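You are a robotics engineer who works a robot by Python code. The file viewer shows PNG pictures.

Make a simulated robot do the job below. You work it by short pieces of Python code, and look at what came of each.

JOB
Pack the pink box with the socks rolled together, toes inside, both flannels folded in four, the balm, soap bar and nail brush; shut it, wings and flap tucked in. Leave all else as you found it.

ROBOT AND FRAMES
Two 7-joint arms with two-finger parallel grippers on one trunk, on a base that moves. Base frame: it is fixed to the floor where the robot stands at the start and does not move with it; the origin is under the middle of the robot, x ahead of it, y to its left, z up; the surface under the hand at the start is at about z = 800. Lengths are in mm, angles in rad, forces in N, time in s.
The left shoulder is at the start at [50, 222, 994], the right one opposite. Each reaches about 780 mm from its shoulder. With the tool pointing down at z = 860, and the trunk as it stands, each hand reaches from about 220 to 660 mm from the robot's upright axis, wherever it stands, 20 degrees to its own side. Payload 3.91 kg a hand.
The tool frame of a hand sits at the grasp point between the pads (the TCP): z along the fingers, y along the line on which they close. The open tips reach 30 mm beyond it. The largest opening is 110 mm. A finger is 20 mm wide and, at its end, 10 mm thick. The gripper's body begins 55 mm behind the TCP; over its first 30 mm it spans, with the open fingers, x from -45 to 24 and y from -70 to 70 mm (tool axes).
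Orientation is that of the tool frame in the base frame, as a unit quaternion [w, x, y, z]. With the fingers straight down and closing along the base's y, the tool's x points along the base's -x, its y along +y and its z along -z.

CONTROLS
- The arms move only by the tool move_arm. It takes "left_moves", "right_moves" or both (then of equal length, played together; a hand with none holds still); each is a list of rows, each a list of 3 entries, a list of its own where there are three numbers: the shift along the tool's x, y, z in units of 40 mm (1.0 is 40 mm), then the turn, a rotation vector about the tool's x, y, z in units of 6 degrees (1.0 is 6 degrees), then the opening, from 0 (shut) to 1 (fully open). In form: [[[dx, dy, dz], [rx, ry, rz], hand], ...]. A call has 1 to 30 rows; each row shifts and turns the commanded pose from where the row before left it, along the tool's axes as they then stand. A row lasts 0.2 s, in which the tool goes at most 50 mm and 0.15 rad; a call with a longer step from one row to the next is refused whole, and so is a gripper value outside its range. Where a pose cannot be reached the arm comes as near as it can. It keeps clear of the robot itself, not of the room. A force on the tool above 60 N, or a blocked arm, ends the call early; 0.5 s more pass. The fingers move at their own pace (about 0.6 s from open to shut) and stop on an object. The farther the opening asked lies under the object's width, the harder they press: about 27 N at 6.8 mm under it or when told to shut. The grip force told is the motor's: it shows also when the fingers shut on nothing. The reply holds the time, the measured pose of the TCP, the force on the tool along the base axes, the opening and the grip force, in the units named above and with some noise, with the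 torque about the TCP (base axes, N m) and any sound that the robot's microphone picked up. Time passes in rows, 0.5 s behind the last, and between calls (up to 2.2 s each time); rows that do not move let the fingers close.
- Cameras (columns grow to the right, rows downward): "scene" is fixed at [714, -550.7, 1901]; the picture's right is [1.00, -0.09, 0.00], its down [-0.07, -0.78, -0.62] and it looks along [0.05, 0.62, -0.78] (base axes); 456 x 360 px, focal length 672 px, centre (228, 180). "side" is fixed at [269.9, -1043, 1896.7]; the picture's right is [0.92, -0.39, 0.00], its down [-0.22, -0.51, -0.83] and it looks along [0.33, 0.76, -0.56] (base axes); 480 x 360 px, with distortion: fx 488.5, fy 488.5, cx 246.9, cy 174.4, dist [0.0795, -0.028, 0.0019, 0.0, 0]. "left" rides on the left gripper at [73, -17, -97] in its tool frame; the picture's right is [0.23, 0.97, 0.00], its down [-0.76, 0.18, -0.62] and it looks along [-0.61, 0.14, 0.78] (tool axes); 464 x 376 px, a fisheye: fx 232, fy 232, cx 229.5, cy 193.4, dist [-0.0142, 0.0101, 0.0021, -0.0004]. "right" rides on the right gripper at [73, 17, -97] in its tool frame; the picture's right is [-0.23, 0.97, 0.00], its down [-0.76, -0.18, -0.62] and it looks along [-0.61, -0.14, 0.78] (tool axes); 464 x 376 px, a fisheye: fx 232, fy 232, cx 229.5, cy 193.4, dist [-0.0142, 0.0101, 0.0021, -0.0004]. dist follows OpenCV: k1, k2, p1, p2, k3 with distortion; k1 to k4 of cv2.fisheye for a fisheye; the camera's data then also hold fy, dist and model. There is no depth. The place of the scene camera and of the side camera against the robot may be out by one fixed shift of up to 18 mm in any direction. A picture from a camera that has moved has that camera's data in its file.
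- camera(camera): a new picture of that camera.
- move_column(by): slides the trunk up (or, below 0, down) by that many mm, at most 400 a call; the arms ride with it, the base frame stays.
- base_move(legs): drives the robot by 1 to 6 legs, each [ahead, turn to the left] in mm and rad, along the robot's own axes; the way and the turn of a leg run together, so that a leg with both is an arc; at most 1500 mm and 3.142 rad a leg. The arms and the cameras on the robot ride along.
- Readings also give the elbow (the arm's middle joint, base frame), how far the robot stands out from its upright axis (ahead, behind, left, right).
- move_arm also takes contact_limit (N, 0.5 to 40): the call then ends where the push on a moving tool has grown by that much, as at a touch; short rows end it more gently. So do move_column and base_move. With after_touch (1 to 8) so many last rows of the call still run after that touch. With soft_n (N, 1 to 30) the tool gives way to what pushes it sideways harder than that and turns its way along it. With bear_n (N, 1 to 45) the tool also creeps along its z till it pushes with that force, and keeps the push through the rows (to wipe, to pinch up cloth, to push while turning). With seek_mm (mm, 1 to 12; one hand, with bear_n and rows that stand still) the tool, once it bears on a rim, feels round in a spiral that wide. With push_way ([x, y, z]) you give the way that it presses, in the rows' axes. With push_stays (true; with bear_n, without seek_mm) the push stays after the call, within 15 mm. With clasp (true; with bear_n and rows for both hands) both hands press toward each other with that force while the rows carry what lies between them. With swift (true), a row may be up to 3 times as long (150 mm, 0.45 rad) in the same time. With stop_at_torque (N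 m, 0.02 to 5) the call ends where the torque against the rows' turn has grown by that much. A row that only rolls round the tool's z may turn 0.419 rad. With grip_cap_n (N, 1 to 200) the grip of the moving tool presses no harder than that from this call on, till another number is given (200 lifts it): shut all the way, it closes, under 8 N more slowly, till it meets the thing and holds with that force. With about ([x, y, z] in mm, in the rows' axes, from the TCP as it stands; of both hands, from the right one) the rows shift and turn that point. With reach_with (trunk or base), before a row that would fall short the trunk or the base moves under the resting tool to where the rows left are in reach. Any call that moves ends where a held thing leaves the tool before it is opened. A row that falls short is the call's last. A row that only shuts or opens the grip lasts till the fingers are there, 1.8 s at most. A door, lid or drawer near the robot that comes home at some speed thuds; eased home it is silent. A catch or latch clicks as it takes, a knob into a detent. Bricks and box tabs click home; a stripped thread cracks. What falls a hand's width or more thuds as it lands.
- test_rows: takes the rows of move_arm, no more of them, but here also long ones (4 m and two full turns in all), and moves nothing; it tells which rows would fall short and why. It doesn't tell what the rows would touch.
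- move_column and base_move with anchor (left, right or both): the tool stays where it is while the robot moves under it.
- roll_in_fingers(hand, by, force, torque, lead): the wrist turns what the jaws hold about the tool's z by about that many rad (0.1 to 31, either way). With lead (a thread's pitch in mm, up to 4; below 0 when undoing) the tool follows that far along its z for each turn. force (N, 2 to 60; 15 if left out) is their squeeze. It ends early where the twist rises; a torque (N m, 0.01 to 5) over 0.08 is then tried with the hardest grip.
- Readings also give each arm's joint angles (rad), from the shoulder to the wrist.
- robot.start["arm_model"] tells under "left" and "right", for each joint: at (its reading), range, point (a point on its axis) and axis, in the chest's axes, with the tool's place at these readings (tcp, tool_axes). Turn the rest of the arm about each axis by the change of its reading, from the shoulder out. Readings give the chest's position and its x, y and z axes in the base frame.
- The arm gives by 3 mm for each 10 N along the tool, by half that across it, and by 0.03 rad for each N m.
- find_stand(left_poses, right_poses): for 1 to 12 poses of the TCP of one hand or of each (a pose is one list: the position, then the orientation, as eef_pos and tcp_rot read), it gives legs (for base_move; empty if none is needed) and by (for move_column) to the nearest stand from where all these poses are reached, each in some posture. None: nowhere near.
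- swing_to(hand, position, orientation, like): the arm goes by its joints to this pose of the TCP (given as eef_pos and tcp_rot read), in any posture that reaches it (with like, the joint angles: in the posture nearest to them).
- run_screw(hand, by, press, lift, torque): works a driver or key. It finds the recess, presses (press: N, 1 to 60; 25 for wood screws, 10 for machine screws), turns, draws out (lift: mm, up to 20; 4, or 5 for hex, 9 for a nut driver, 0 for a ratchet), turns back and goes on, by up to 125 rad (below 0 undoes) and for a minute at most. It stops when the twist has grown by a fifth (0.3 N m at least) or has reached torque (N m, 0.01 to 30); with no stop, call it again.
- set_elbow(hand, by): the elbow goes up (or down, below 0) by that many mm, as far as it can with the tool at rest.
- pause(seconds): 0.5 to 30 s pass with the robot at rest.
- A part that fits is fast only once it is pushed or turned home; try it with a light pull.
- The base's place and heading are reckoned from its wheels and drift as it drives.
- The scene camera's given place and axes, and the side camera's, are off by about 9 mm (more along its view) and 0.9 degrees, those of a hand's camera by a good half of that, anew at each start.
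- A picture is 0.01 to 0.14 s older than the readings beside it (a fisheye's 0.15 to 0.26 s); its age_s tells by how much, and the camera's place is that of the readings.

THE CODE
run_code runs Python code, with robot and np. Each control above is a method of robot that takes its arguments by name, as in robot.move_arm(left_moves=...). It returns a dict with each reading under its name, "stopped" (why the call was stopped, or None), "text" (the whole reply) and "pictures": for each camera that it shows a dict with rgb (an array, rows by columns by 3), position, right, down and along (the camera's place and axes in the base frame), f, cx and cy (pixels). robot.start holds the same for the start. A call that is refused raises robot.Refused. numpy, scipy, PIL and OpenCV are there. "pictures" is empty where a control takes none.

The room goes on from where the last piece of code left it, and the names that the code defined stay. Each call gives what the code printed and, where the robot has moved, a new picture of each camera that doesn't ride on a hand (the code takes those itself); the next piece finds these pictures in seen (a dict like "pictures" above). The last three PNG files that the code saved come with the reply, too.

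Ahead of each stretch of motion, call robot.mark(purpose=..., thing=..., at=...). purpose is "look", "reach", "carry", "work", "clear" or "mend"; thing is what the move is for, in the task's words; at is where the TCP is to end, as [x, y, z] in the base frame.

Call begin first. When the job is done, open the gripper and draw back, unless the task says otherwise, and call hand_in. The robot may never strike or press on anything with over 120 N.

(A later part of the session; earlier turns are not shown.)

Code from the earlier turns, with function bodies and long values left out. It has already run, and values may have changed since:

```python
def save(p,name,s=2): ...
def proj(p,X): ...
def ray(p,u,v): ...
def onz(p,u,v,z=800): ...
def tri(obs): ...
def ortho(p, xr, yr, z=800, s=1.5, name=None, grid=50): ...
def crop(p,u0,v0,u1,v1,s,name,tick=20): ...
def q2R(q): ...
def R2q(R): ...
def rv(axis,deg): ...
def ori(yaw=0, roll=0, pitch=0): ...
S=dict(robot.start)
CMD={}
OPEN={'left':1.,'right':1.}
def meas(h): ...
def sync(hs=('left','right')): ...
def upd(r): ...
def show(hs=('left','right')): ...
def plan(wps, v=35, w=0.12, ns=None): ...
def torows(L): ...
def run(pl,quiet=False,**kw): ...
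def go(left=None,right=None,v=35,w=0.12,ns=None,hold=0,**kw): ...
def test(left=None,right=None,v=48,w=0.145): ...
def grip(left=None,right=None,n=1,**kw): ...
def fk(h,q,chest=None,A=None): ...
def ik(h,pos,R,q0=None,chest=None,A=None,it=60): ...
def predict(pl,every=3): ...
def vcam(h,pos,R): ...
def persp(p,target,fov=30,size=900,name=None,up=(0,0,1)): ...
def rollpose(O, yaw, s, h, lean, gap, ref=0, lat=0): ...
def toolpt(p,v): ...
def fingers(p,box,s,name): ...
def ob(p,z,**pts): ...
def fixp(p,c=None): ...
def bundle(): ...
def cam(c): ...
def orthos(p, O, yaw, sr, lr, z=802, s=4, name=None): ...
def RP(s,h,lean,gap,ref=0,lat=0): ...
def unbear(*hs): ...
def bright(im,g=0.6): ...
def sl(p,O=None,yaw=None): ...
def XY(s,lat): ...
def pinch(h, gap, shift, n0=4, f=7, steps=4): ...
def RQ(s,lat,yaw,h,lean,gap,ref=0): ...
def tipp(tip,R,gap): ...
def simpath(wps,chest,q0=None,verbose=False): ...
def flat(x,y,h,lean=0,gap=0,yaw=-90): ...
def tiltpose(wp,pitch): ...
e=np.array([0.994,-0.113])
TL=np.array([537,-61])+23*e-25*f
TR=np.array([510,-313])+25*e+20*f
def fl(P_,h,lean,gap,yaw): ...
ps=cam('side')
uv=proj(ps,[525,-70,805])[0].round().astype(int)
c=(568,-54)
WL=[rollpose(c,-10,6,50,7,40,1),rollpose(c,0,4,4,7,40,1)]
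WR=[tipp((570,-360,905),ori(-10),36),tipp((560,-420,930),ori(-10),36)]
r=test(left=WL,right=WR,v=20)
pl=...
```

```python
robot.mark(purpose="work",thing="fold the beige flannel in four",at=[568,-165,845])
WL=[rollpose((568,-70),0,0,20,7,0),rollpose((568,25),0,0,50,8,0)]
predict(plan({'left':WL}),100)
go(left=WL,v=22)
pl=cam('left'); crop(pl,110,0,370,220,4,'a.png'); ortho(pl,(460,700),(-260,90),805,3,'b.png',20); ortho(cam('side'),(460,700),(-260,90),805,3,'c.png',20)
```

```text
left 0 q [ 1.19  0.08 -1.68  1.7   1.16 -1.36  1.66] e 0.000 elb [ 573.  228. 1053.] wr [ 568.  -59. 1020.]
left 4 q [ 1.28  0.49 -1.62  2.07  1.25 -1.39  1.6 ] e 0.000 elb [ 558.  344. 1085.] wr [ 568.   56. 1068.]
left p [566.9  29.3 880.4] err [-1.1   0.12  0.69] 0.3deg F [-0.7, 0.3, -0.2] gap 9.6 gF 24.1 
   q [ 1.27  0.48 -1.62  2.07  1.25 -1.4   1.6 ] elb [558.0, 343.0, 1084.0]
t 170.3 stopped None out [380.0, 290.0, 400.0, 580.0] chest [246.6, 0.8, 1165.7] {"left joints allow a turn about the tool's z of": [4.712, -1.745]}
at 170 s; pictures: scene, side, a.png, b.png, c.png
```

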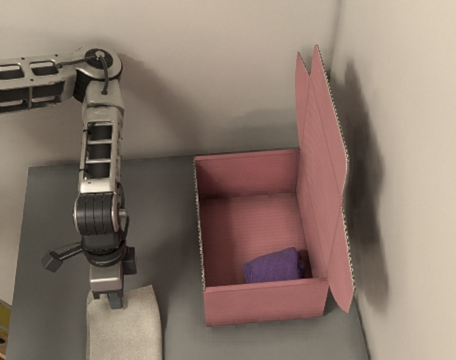

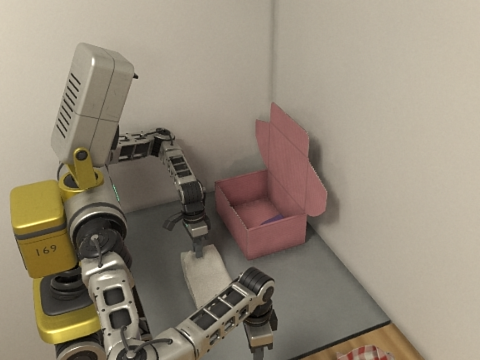

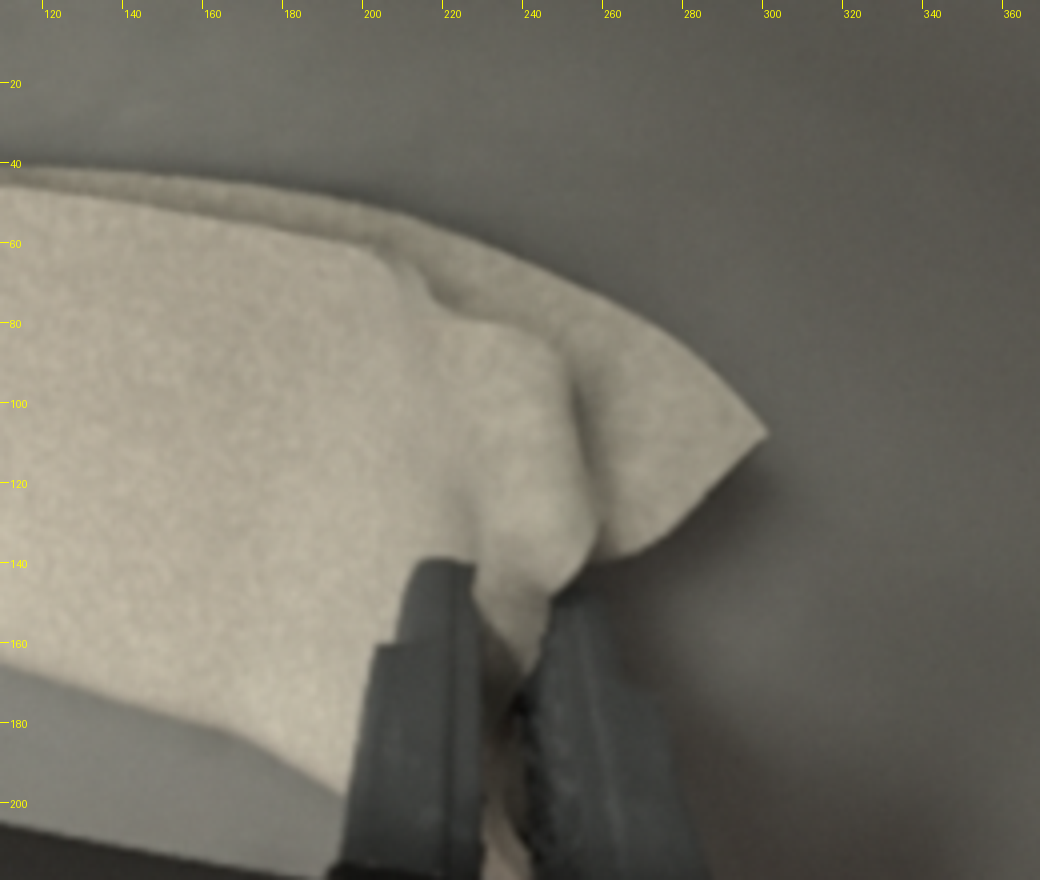

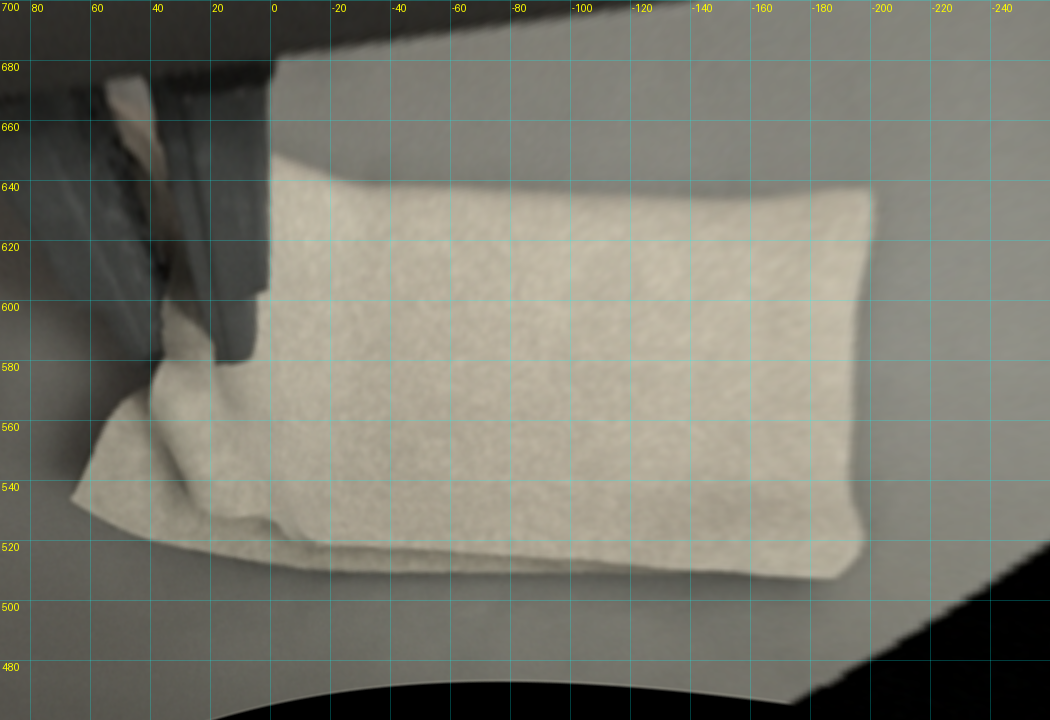

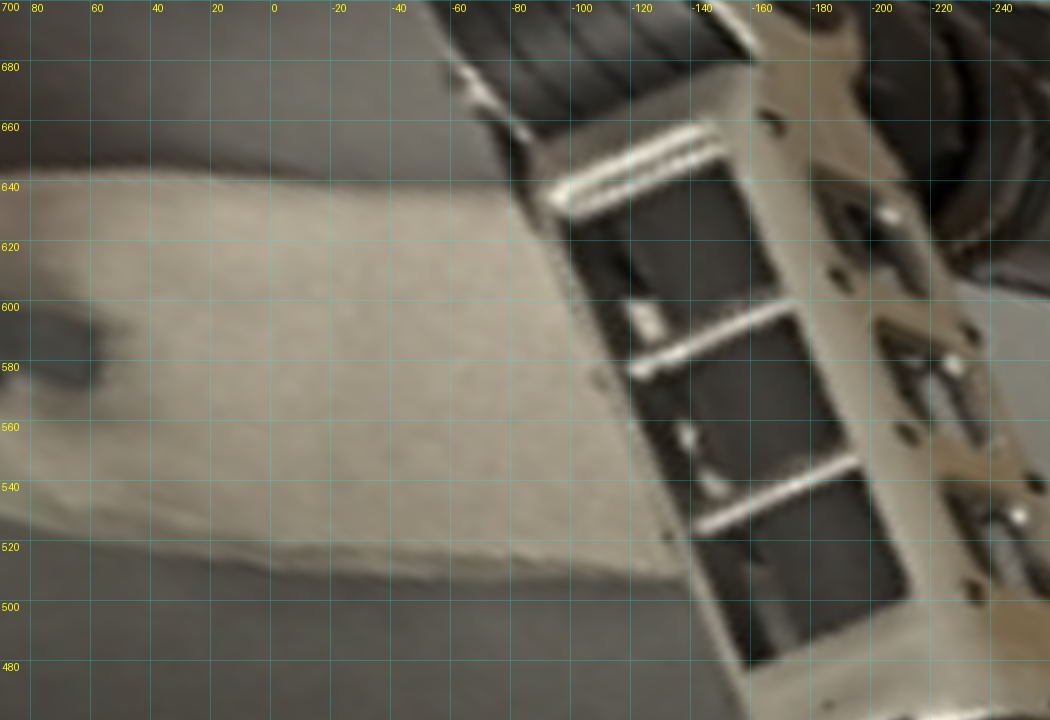

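```python
ELB_MAX=322
_run=run
def run(pl,quiet=False,**kw):
    if 'left' in pl and abs(S['robot x, y, heading'][2])<0.3 and S['robot x, y, heading'][1]>-150:
        q=None; y0=S['left_elbow'][1]; ym=-1e9
        for p,R,o in pl['left'][1:]:
            q,e_,pts=ik('left',p,R,q); ym=max(ym,pts[3][1])
        if ym>max(ELB_MAX,y0+2): raise RuntimeError('left elbow would go to y=%.0f'%ym)
    return _run(pl,quiet,**kw)
def Y(y,h,lean,gap,x=568,ref=0): return rollpose((x,y),0,0,h,lean,gap,ref)
WL=[Y(-12,84,0,0),Y(-68,92,-12,0),Y(-125,60,-20,0),Y(-162,18,-22,0)]
WL2=[Y(-160,17,-18,30,ref=1),Y(-198,15,-5,32,ref=1),Y(-205,40,0,34,ref=1)]
test(left=WL+WL2,v=20); predict(plan({'left':WL+WL2}),3)
```

```text
16 rows: left hand would fall short: row 10, 11, 12, 13 (row 10: joint 2 at its end (1 is at the shoulder); short by 7.0 mm and 0.017 rad; no clear posture reaches the last pose from here; it does with the tool turned by [-0.262, 0.0, 0.0] rad about the base axes; with reach_with the robot looks for a place from which the rows are in reach)
left 0 q [ 1.27  0.49 -1.62  2.07  1.24 -1.4   1.6 ] e 0.000 elb [ 557.  344. 1084.] wr [ 568.   56. 1068.]
left 3 q [ 1.41  0.01 -1.61  1.72  1.42 -1.7   1.72] e 0.000 elb [ 591.  205. 1117.] wr [ 568.  -83. 1109.]
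left 6 q [ 1.29 -0.38 -1.66  1.11  1.33 -1.84  1.57] e 0.062 elb [ 554.   93. 1089.] wr [ 589. -192. 1055.]
left 9 q [ 1.1  -0.38 -1.57  0.89  1.07 -1.73  1.46] e 0.260 elb [ 536.   93. 1043.] wr [ 628. -176.  996.]
left 11 q [ 1.18 -0.38 -1.55  1.04  1.17 -1.57  1.52] e 0.136 elb [ 545.   93. 1063.] wr [ 606. -189. 1044.]
at 170 s; pictures: scene, side
```

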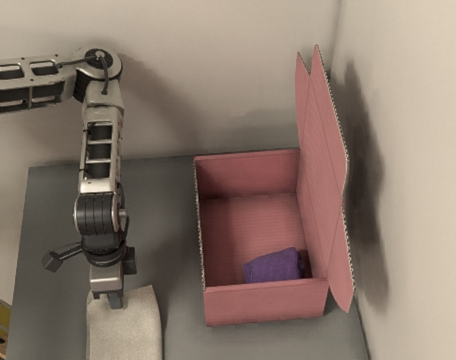

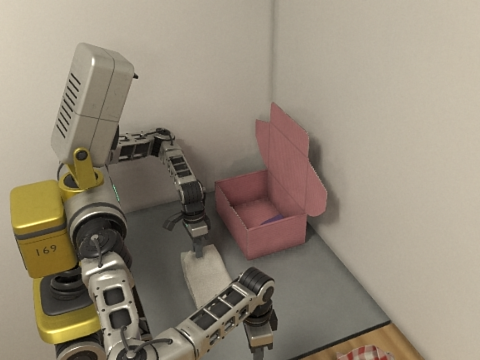

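```python
WL0=[Y(60,46,-8,0),Y(92,46,-19,0)]
WL=[Y(54,84,-20,0),Y(-3,92,-24,0),Y(-60,60,-26,0),Y(-97,18,-22,0)]
WL2=[Y(-95,17,-18,30,ref=1),Y(-135,15,-6,32,ref=1),Y(-142,40,0,34,ref=1)]
r=test(left=WL0+WL+WL2,v=20); predict(plan({'left':WL0+WL+WL2}),3)
if 'every' in r['text']:
    go(left=WL0+WL[:2],v=20)
    pl=cam('left'); crop(pl,110,0,370,220,4,'a.png'); ortho(pl,(460,700),(-200,150),805,3,'b.png',20); ortho(cam('side'),(460,700),(-200,150),805,3,'c.png',20)
```

```text
19 rows: every row is in reach
left 0 q [ 1.27  0.49 -1.62  2.07  1.24 -1.4   1.6 ] e 0.000 elb [ 557.  344. 1084.] wr [ 568.   56. 1068.]
left 3 q [ 1.35  0.38 -1.72  2.    1.31 -1.67  1.66] e 0.000 elb [ 574.  313. 1101.] wr [ 568.   27. 1061.]
left 6 q [ 1.42  0.15 -1.68  1.85  1.45 -1.85  1.72] e 0.000 elb [ 591.  248. 1120.] wr [ 568.  -39. 1093.]
left 9 q [ 1.37 -0.23 -1.73  1.4   1.44 -1.88  1.67] e 0.000 elb [ 576.  134. 1107.] wr [ 568. -151. 1062.]
left 12 q [ 1.26 -0.34 -1.75  1.22  1.33 -1.64  1.6 ] e 0.000 elb [ 558.  106. 1079.] wr [ 568. -178. 1026.]
left 14 q [ 1.29 -0.25 -1.65  1.36  1.3  -1.5   1.64] e 0.000 elb [ 568.  129. 1084.] wr [ 568. -159. 1060.]
left p [567.2 -14.8 919.9] err [-0.8   0.4   0.49] 0.1deg F [-1.6, 0.8, -0.3] gap 10.0 gF 24.7 
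   q [ 1.58 -0.05 -1.81  1.68  1.62 -1.74  1.73] elb [593.0, 187.0, 1163.0]
t 172.9 stopped None out [400.0, 290.0, 290.0, 580.0] chest [246.7, 0.8, 1164.9] {"left joints allow a turn about the tool's z of": [4.712, -1.222]}
at 173 s; pictures: scene, side, a.png, b.png, c.png
```

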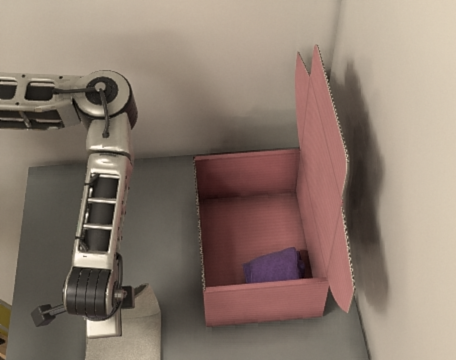

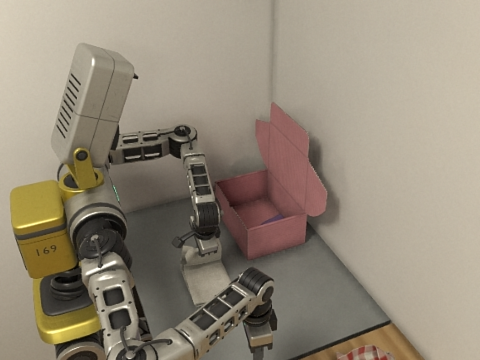

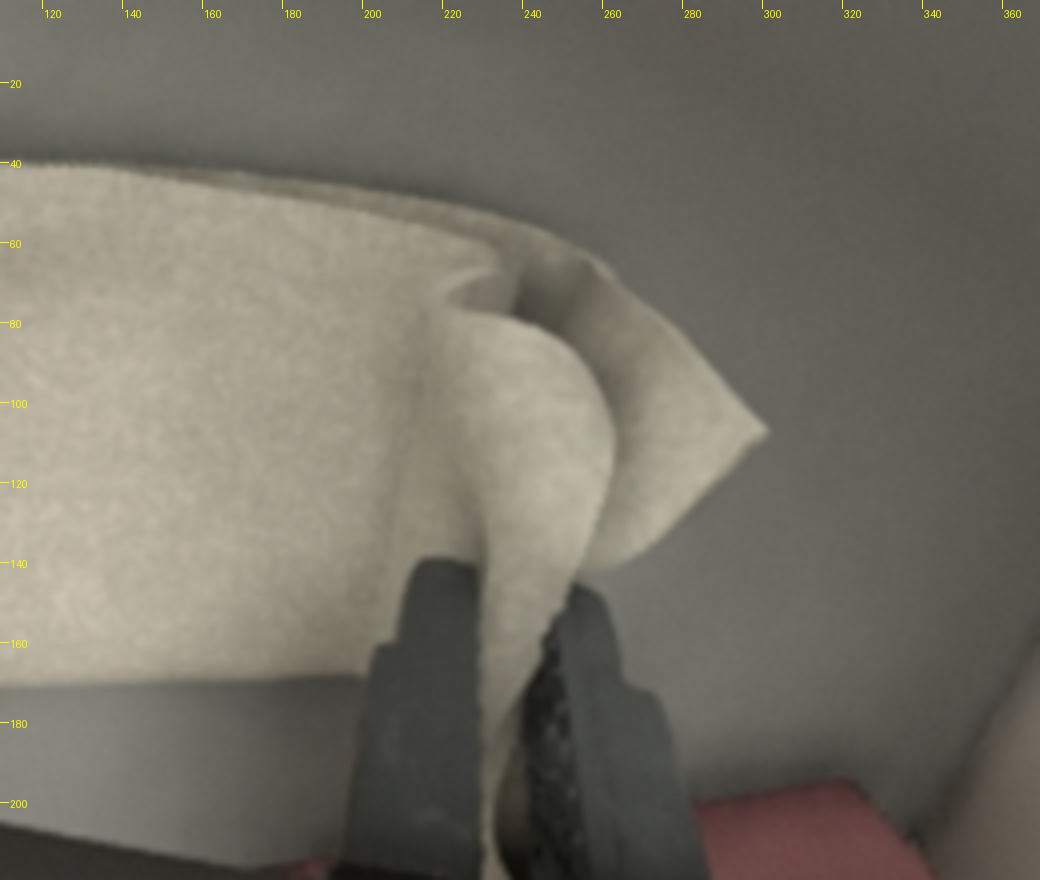

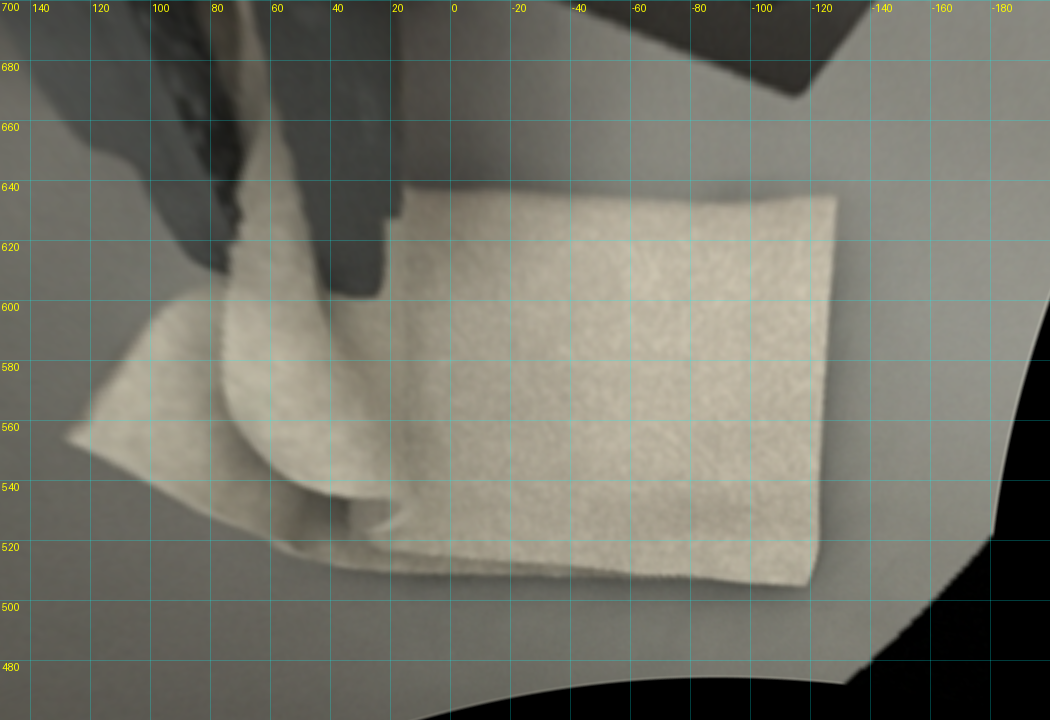

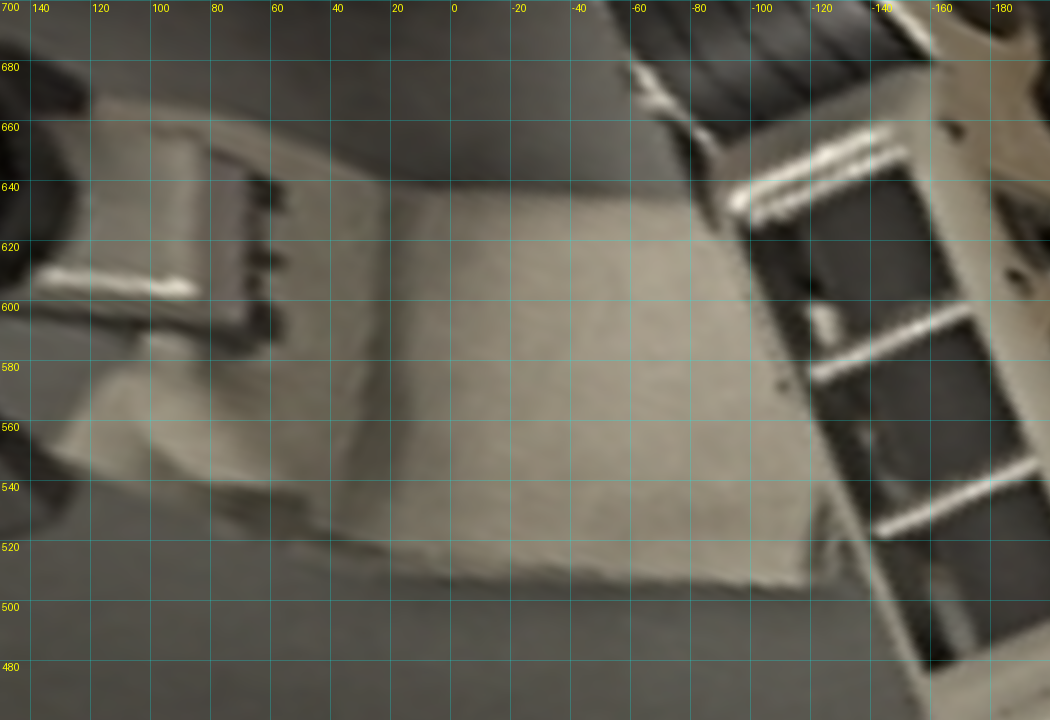

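```python
go(left=[Y(-58,60,-27,0,566),Y(-94,20,-24,0,565)],v=18)
pl=cam('left'); crop(pl,110,0,370,220,4,'a.png'); ortho(pl,(460,700),(-200,100),810,3,'b.png',20); crop(cam('side'),180,250,260,320,12,'c.png',10)
```

```text
left p [ 564.5 -105.7  848. ] err [-0.5   0.5   0.59] 0.3deg F [-1.3, 2.2, 0.5] gap 10.0 gF 25.0 
   q [ 1.39 -0.39 -1.91  1.19  1.53 -1.68  1.62] elb [559.0, 91.0, 1110.0]
t 174.8 stopped None out [370.0, 290.0, 290.0, 580.0] chest [246.6, 0.9, 1164.9] {"left joints allow a turn about the tool's z of": [4.538, -1.396]}
at 175 s; pictures: scene, side, a.png, b.png, c.png
```

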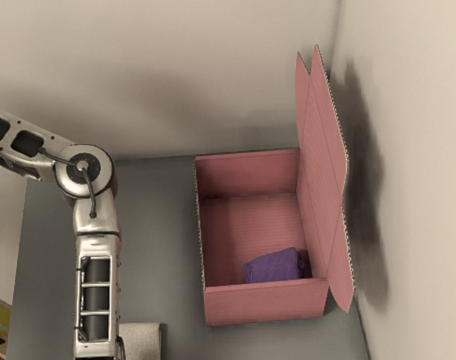

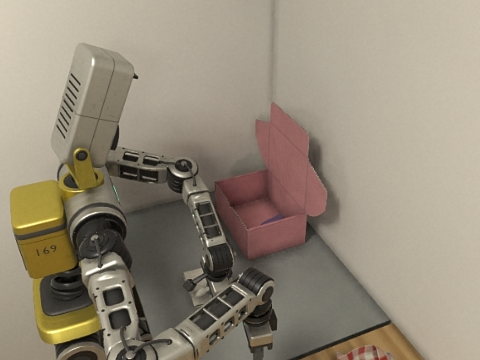

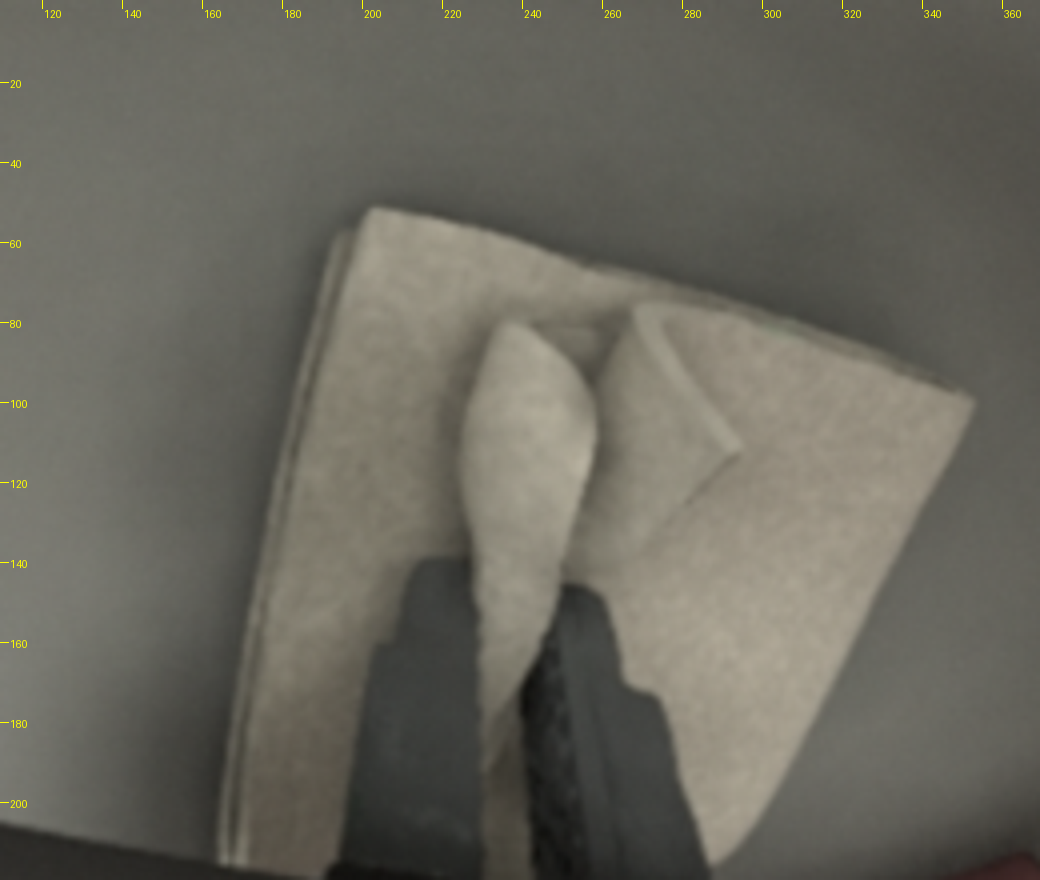

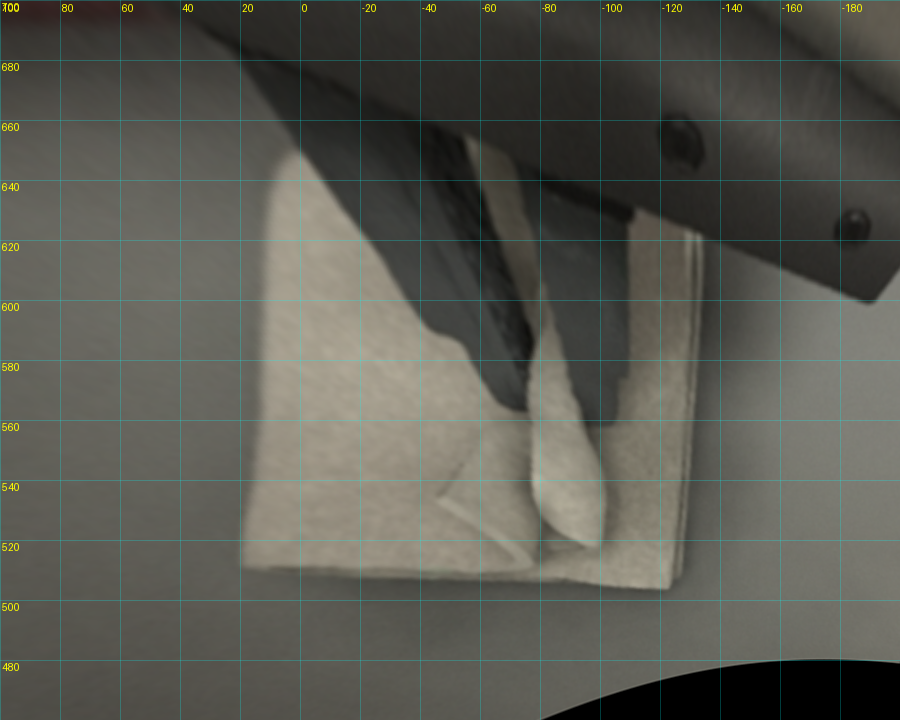

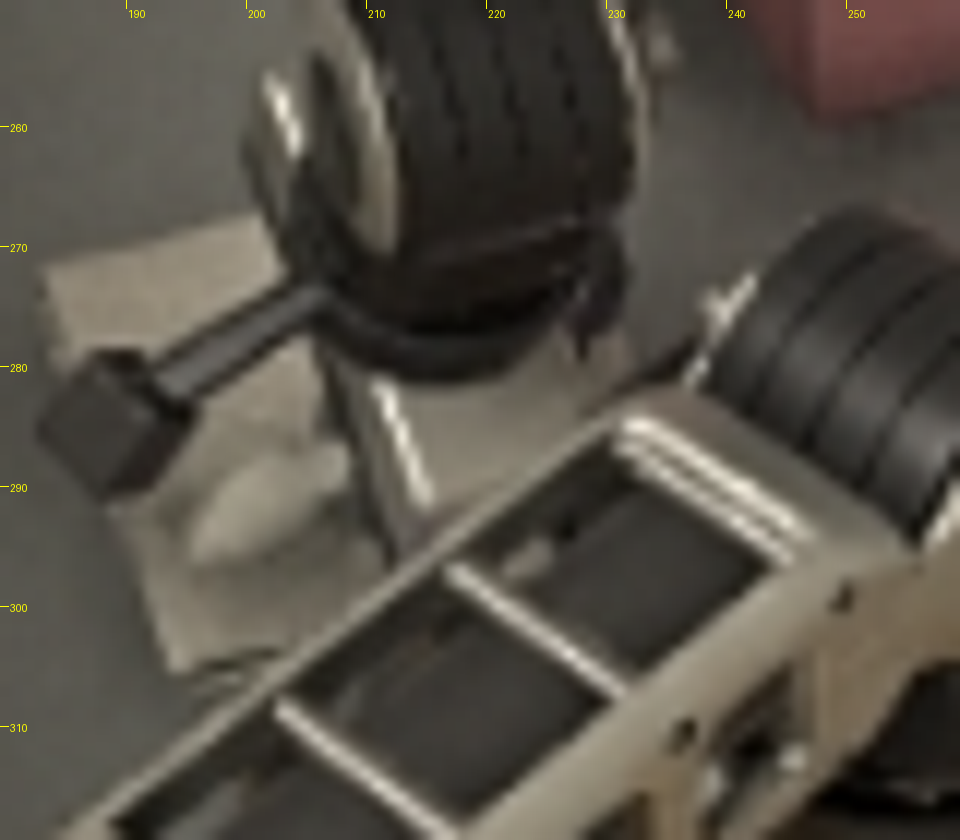

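```python
robot.mark(purpose="clear",thing="the beige flannel folded in four",at=[565,-60,900])
WL=[Y(-91,21,-12,20,565,1),Y(-93,19,-4,28,565,1),Y(-112,17,0,28,565,1),Y(-132,18,3,28,565,1),Y(-134,45,4,30,565,1),Y(-50,85,4,40,568)]
r=test(left=WL,v=20)
if 'every' in r['text']:
    go(left=WL,ns=[2,1,2,2,1.5,4])
    pl=cam('left'); crop(pl,60,0,340,220,4,'a.png'); ortho(pl,(460,700),(-200,100),810,3,'b.png',20); crop(cam('side'),180,250,260,320,12,'c.png',10)
```

```text
11 rows: every row is in reach
left p [567.9 -47.5 915.9] err [-0.1   0.41  0.97] 0.5deg F [-1.1, 0.3, 0.6] gap 40.8 gF 0.1 
   q [ 1.51  0.16 -1.71  1.87  1.46 -1.38  1.73] elb [594.0, 249.0, 1144.0]
t 178.1 stopped None out [400.0, 290.0, 300.0, 580.0] chest [246.6, 1.0, 1164.2] {"left joints allow a turn about the tool's z of": [4.712, -1.222]}
at 178 s; pictures: scene, side, a.png, b.png, c.png
```

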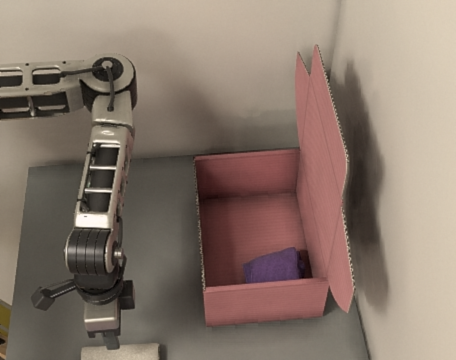

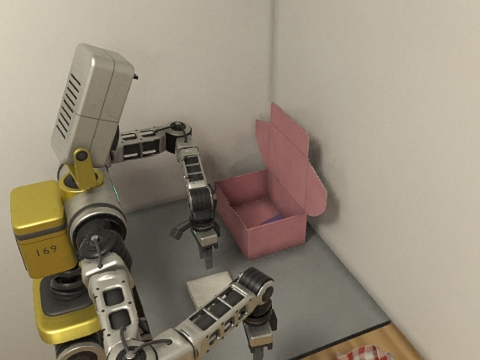

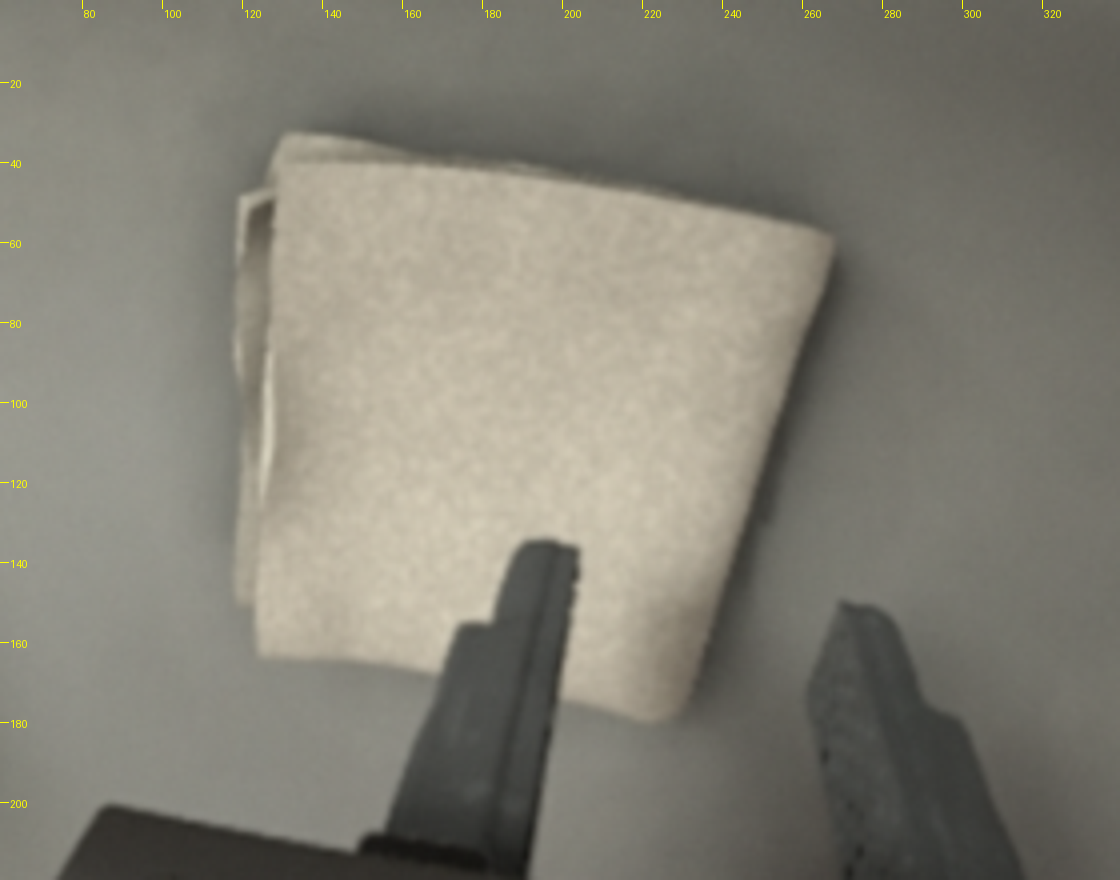

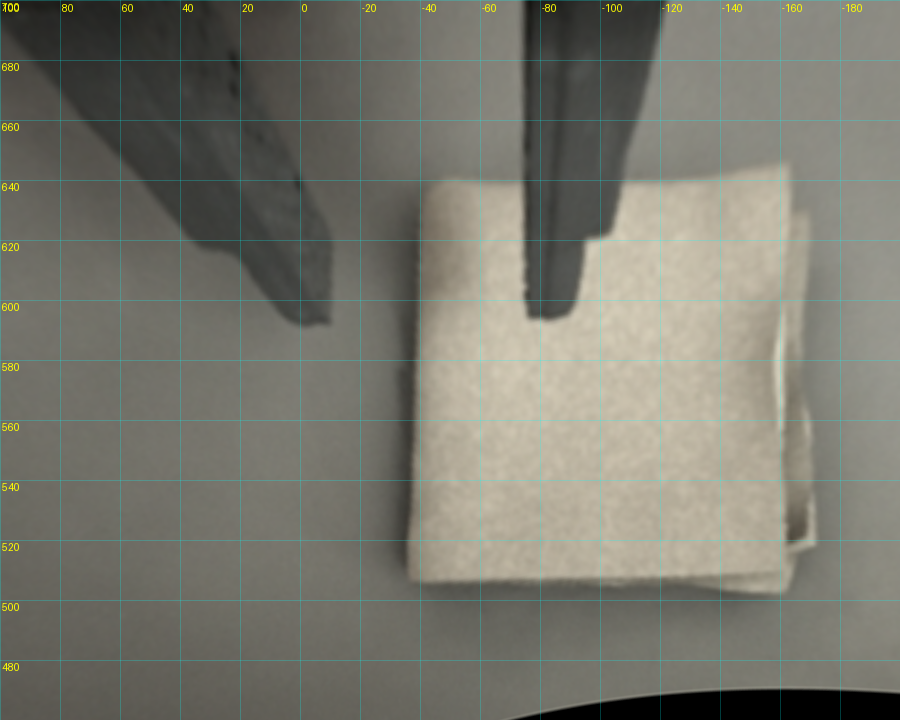

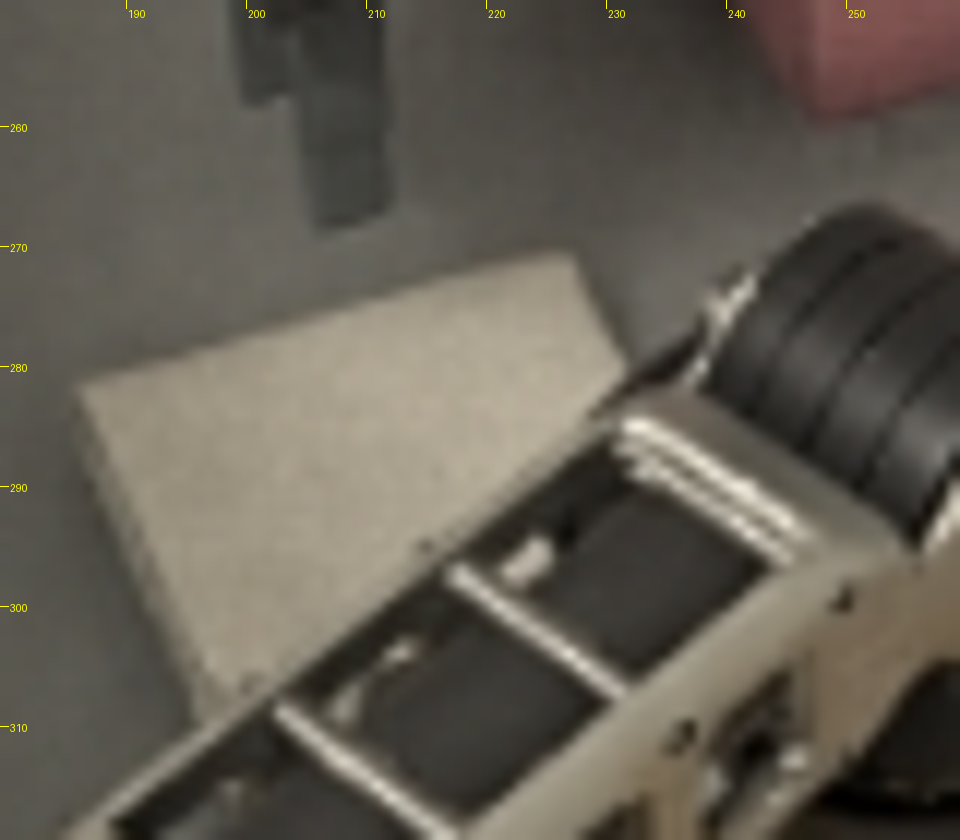

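```python
sync(['left'])
WL=[Y(-30,40,10,44,573,1),Y(-33,4,10,44,573,1)]
robot.mark(purpose="reach",thing="the folded beige flannel",at=list(WL[-1][0]))
go(left=WL,v=20)
pinch('left',44,-14,steps=5)
pl=cam('left'); crop(pl,90,0,370,220,4,'a.png')
```

```text
left p [573.4 -50.1 838. ] err [ 0.4  -0.64  0.64] 0.3deg F [-0.1, 2.7, 5.6] gap 43.6 gF 0.1 
   q [ 1.35  0.2  -1.82  1.82  1.26 -1.17  1.68] elb [584.0, 263.0, 1095.0]
t 179.3 stopped None out [400.0, 290.0, 320.0, 580.0] chest [246.5, 0.9, 1165.0] {"left joints allow a turn about the tool's z of": [4.712, -1.92]}
left p [573.4 -63.4 840.9] err [0. 0. 0.] 0.0deg F [0.4, 2.1, 7.3] gap 12.0 gF 24.4 
   q [ 1.35  0.16 -1.81  1.79  1.26 -1.18  1.69] elb [586.0, 251.0, 1094.0]
t 181.9 stopped None out [400.0, 290.0, 310.0, 580.0] chest [246.4, 1.0, 1164.9] {'left_mean force': [0.06, 3.32, 7.35], 'right_mean force': [0.11, 1.0, -0.01], "left joints allow a turn about the tool's z of": [4.712, -1.92]}
at 182 s; pictures: scene, side, a.png
```

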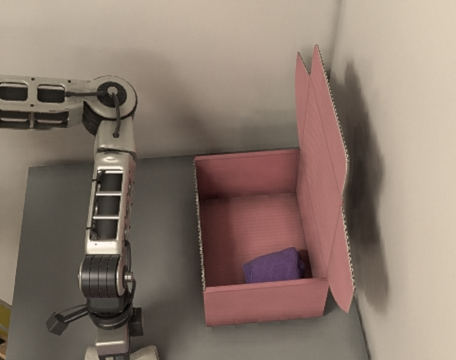

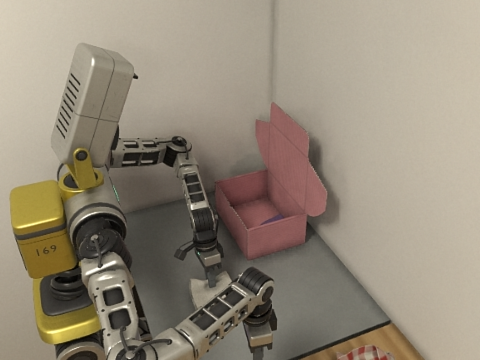

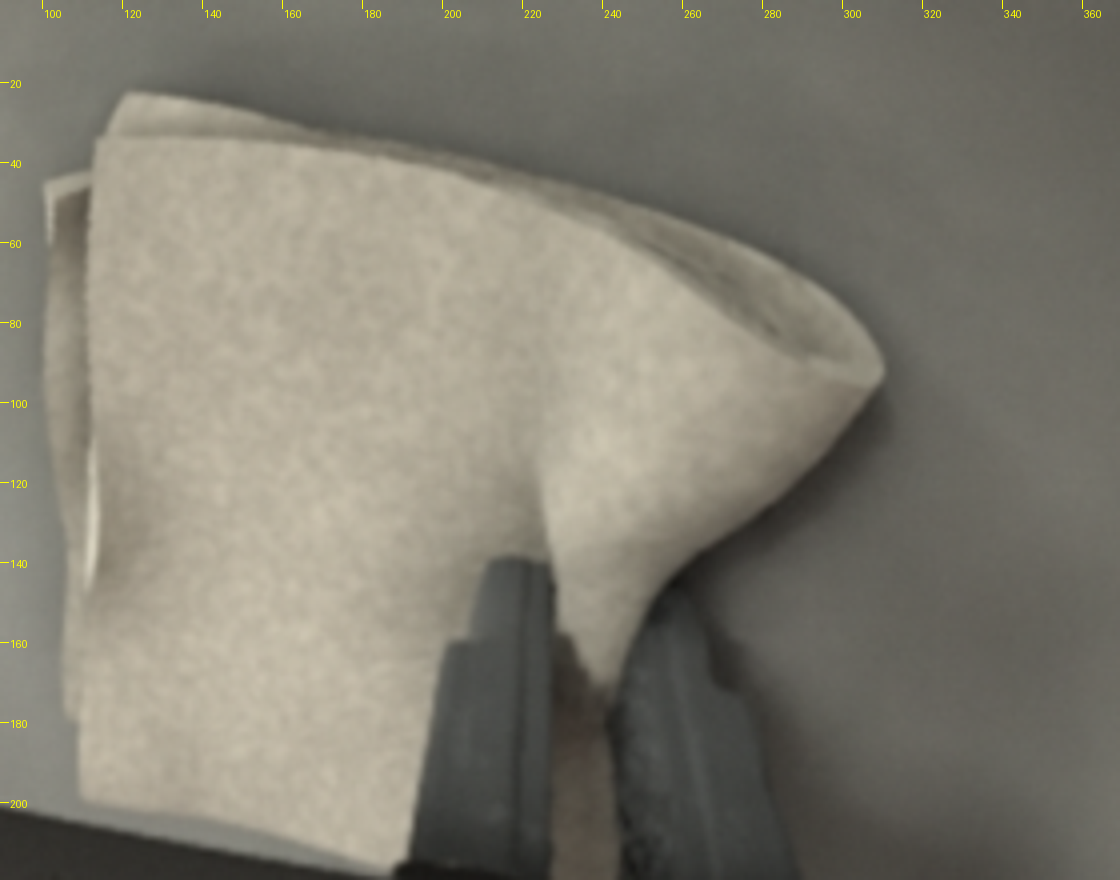

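```python
import inspect
show()
ps=cam('scene'); save(ps,'s.png') if False else None
```

```text
left p [573.4 -63.4 840.9] err [-0.02  0.64  3.49] 0.0deg F [0.4, 2.1, 7.3] gap 12.0 gF 24.4 
   q [ 1.35  0.16 -1.81  1.79  1.26 -1.18  1.69] elb [586.0, 251.0, 1094.0]
right p [ 559.3 -418.9  960.8] err [-0.7  1.1  0.8] 0.3deg F [0.1, 1.1, 0.0] gap 35.2 gF 0.1 
   q [ 1.81  1.66 -1.84  2.09 -1.61  1.55 -2.54] elb [289.0, -520.0, 1158.0]
t 181.9 stopped None out [400.0, 290.0, 310.0, 580.0] chest [246.4, 1.0, 1164.9] {'left_mean force': [0.06, 3.32, 7.35], 'right_mean force': [0.11, 1.0, -0.01], "left joints allow a turn about the tool's z of": [4.712, -1.92]}
at 182 s; pictures: none, as the robot has not moved
```

```python
ps=cam('scene'); save(ps,'s.png',2)
pd=cam('side'); save(pd,'d.png',2)
pl_=cam('left'); save(pl_,'l.png',2)
print(robot.start.keys())
```

```text
dict_keys(['stopped', 'text', 't', 'left_eef_pos', 'left_tcp_rot', 'left_force', 'left_torque', 'left_finger_gap', 'left_grasp_force', 'left_joint angles', 'left_elbow', 'right_eef_pos', 'right_tcp_rot', 'right_force', 'right_torque', 'right_finger_gap', 'right_grasp_force', 'right_joint angles', 'right_elbow', 'trunk travel left (down, up)', 'robot x, y, heading', 'stands out', 'chest position', 'chest axes', 'pictures', 'arm_model'])
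at 182 s; pictures: s.png, d.png, l.png
```

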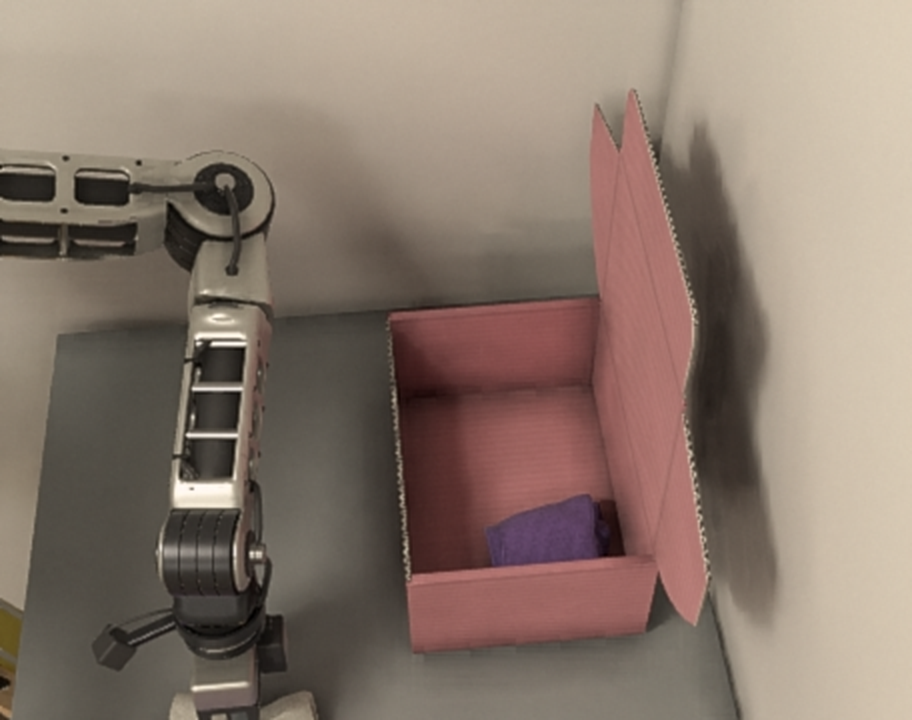

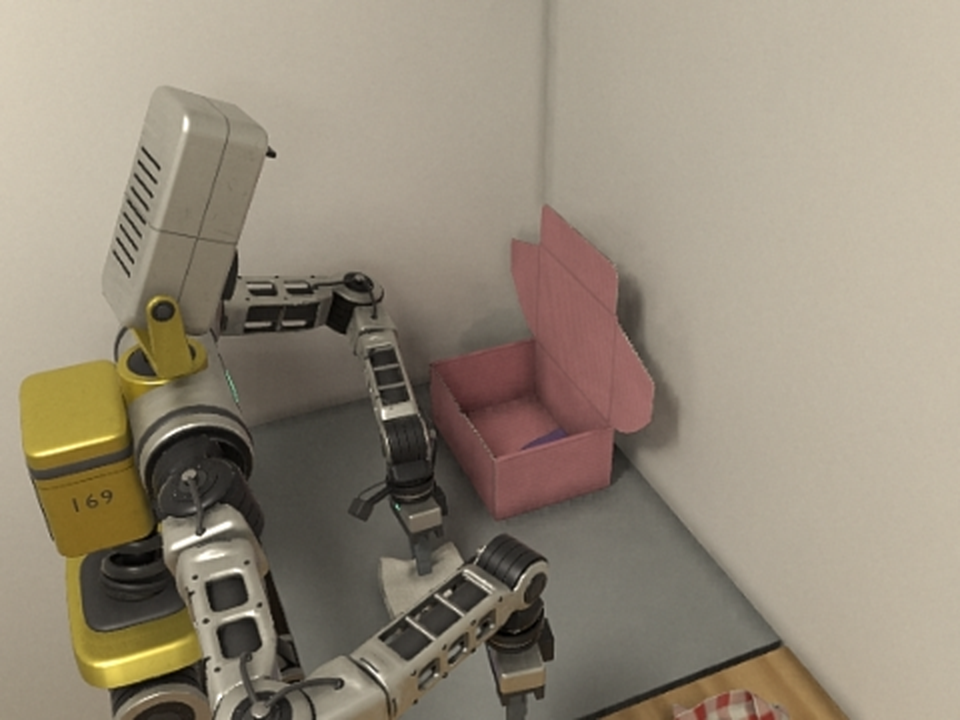

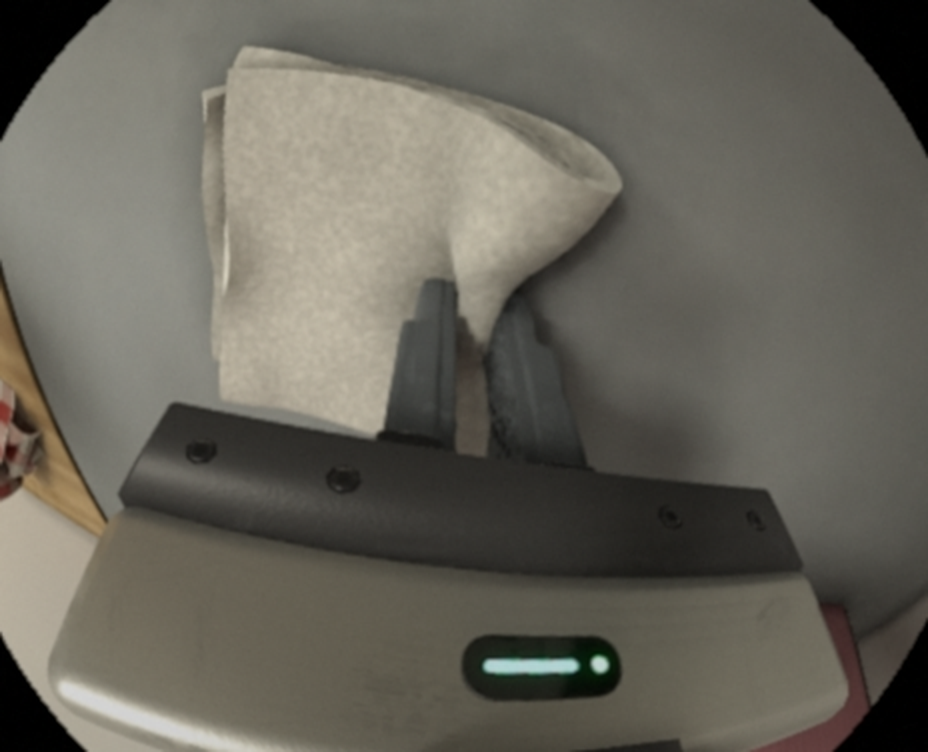

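```python
def T(x,y,h,yaw,lean,gap=0): return rollpose((x,y),yaw,0,h,lean,gap)
print(CMD['left'][0],OPEN)
wp=[T(573,-80,90,0,12),T(610,-20,235,30,16),T(730,120,265,70,22),T(850,186,235,90,25)]
pl=plan({'left':wp+[T(872,188,150,90,25),T(875,188,95,90,25),T(850,188,45,90,18),T(815,188,14,90,8)]},35,0.12)
predict(pl,2)
```

```text
[573.42 -64.04 837.41] {'left': 0.0, 'right': 0.32727272727272727}
left 0 q [ 1.34  0.16 -1.82  1.78  1.26 -1.17  1.69] e 0.000 elb [ 585.  251. 1093.] wr [ 572.  -30. 1024.]
left 2 q [ 1.45  0.16 -1.7   1.85  1.39 -1.26  1.71] e 0.000 elb [ 591.  251. 1127.] wr [ 573.  -35. 1093.]
left 4 q [ 1.57  0.22 -1.57  1.94  1.49 -1.35  1.91] e 0.000 elb [ 592.  268. 1164.] wr [ 570.  -20. 1164.]
left 6 q [ 1.68  0.34 -1.45  1.98  1.6  -1.44  2.08] e 0.000 elb [ 583.  302. 1199.] wr [ 575.   15. 1230.]
left 8 q [ 1.73  0.45 -1.42  2.01  1.61 -1.47  2.22] e 0.000 elb [ 569.  335. 1211.] wr [ 584.   50. 1254.]
left 10 q [ 1.75  0.59 -1.42  2.01  1.58 -1.49  2.31] e 0.000 elb [ 550.  372. 1214.] wr [ 605.   93. 1265.]
left 12 q [ 1.76  0.7  -1.43  1.93  1.53 -1.5   2.37] e 0.000 elb [ 534.  398. 1212.] wr [ 636.  134. 1269.]
left 14 q [ 1.74  0.72 -1.46  1.78  1.46 -1.49  2.38] e 0.000 elb [ 530.  404. 1208.] wr [ 680.  163. 1265.]
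left 16 q [ 1.71  0.66 -1.5   1.51  1.37 -1.43  2.36] e 0.000 elb [ 542.  390. 1200.] wr [ 741.  186. 1246.]
left 18 q [ 1.64  0.61 -1.54  1.39  1.3  -1.34  2.38] e 0.000 elb [ 552.  376. 1182.] wr [ 770.  187. 1204.]
left 20 q [ 1.51  0.58 -1.59  1.33  1.22 -1.19  2.39] e 0.000 elb [ 557.  369. 1149.] wr [ 781.  188. 1129.]
left 22 q [ 1.4   0.54 -1.63  1.25  1.22 -1.13  2.37] e 0.000 elb [ 558.  360. 1120.] wr [ 784.  188. 1067.]
left 24 q [ 1.34  0.52 -1.64  1.2   1.35 -1.23  2.3 ] e 0.000 elb [ 558.  353. 1103.] wr [ 784.  188. 1032.]
at 182 s; pictures: none, as the robot has not moved
```

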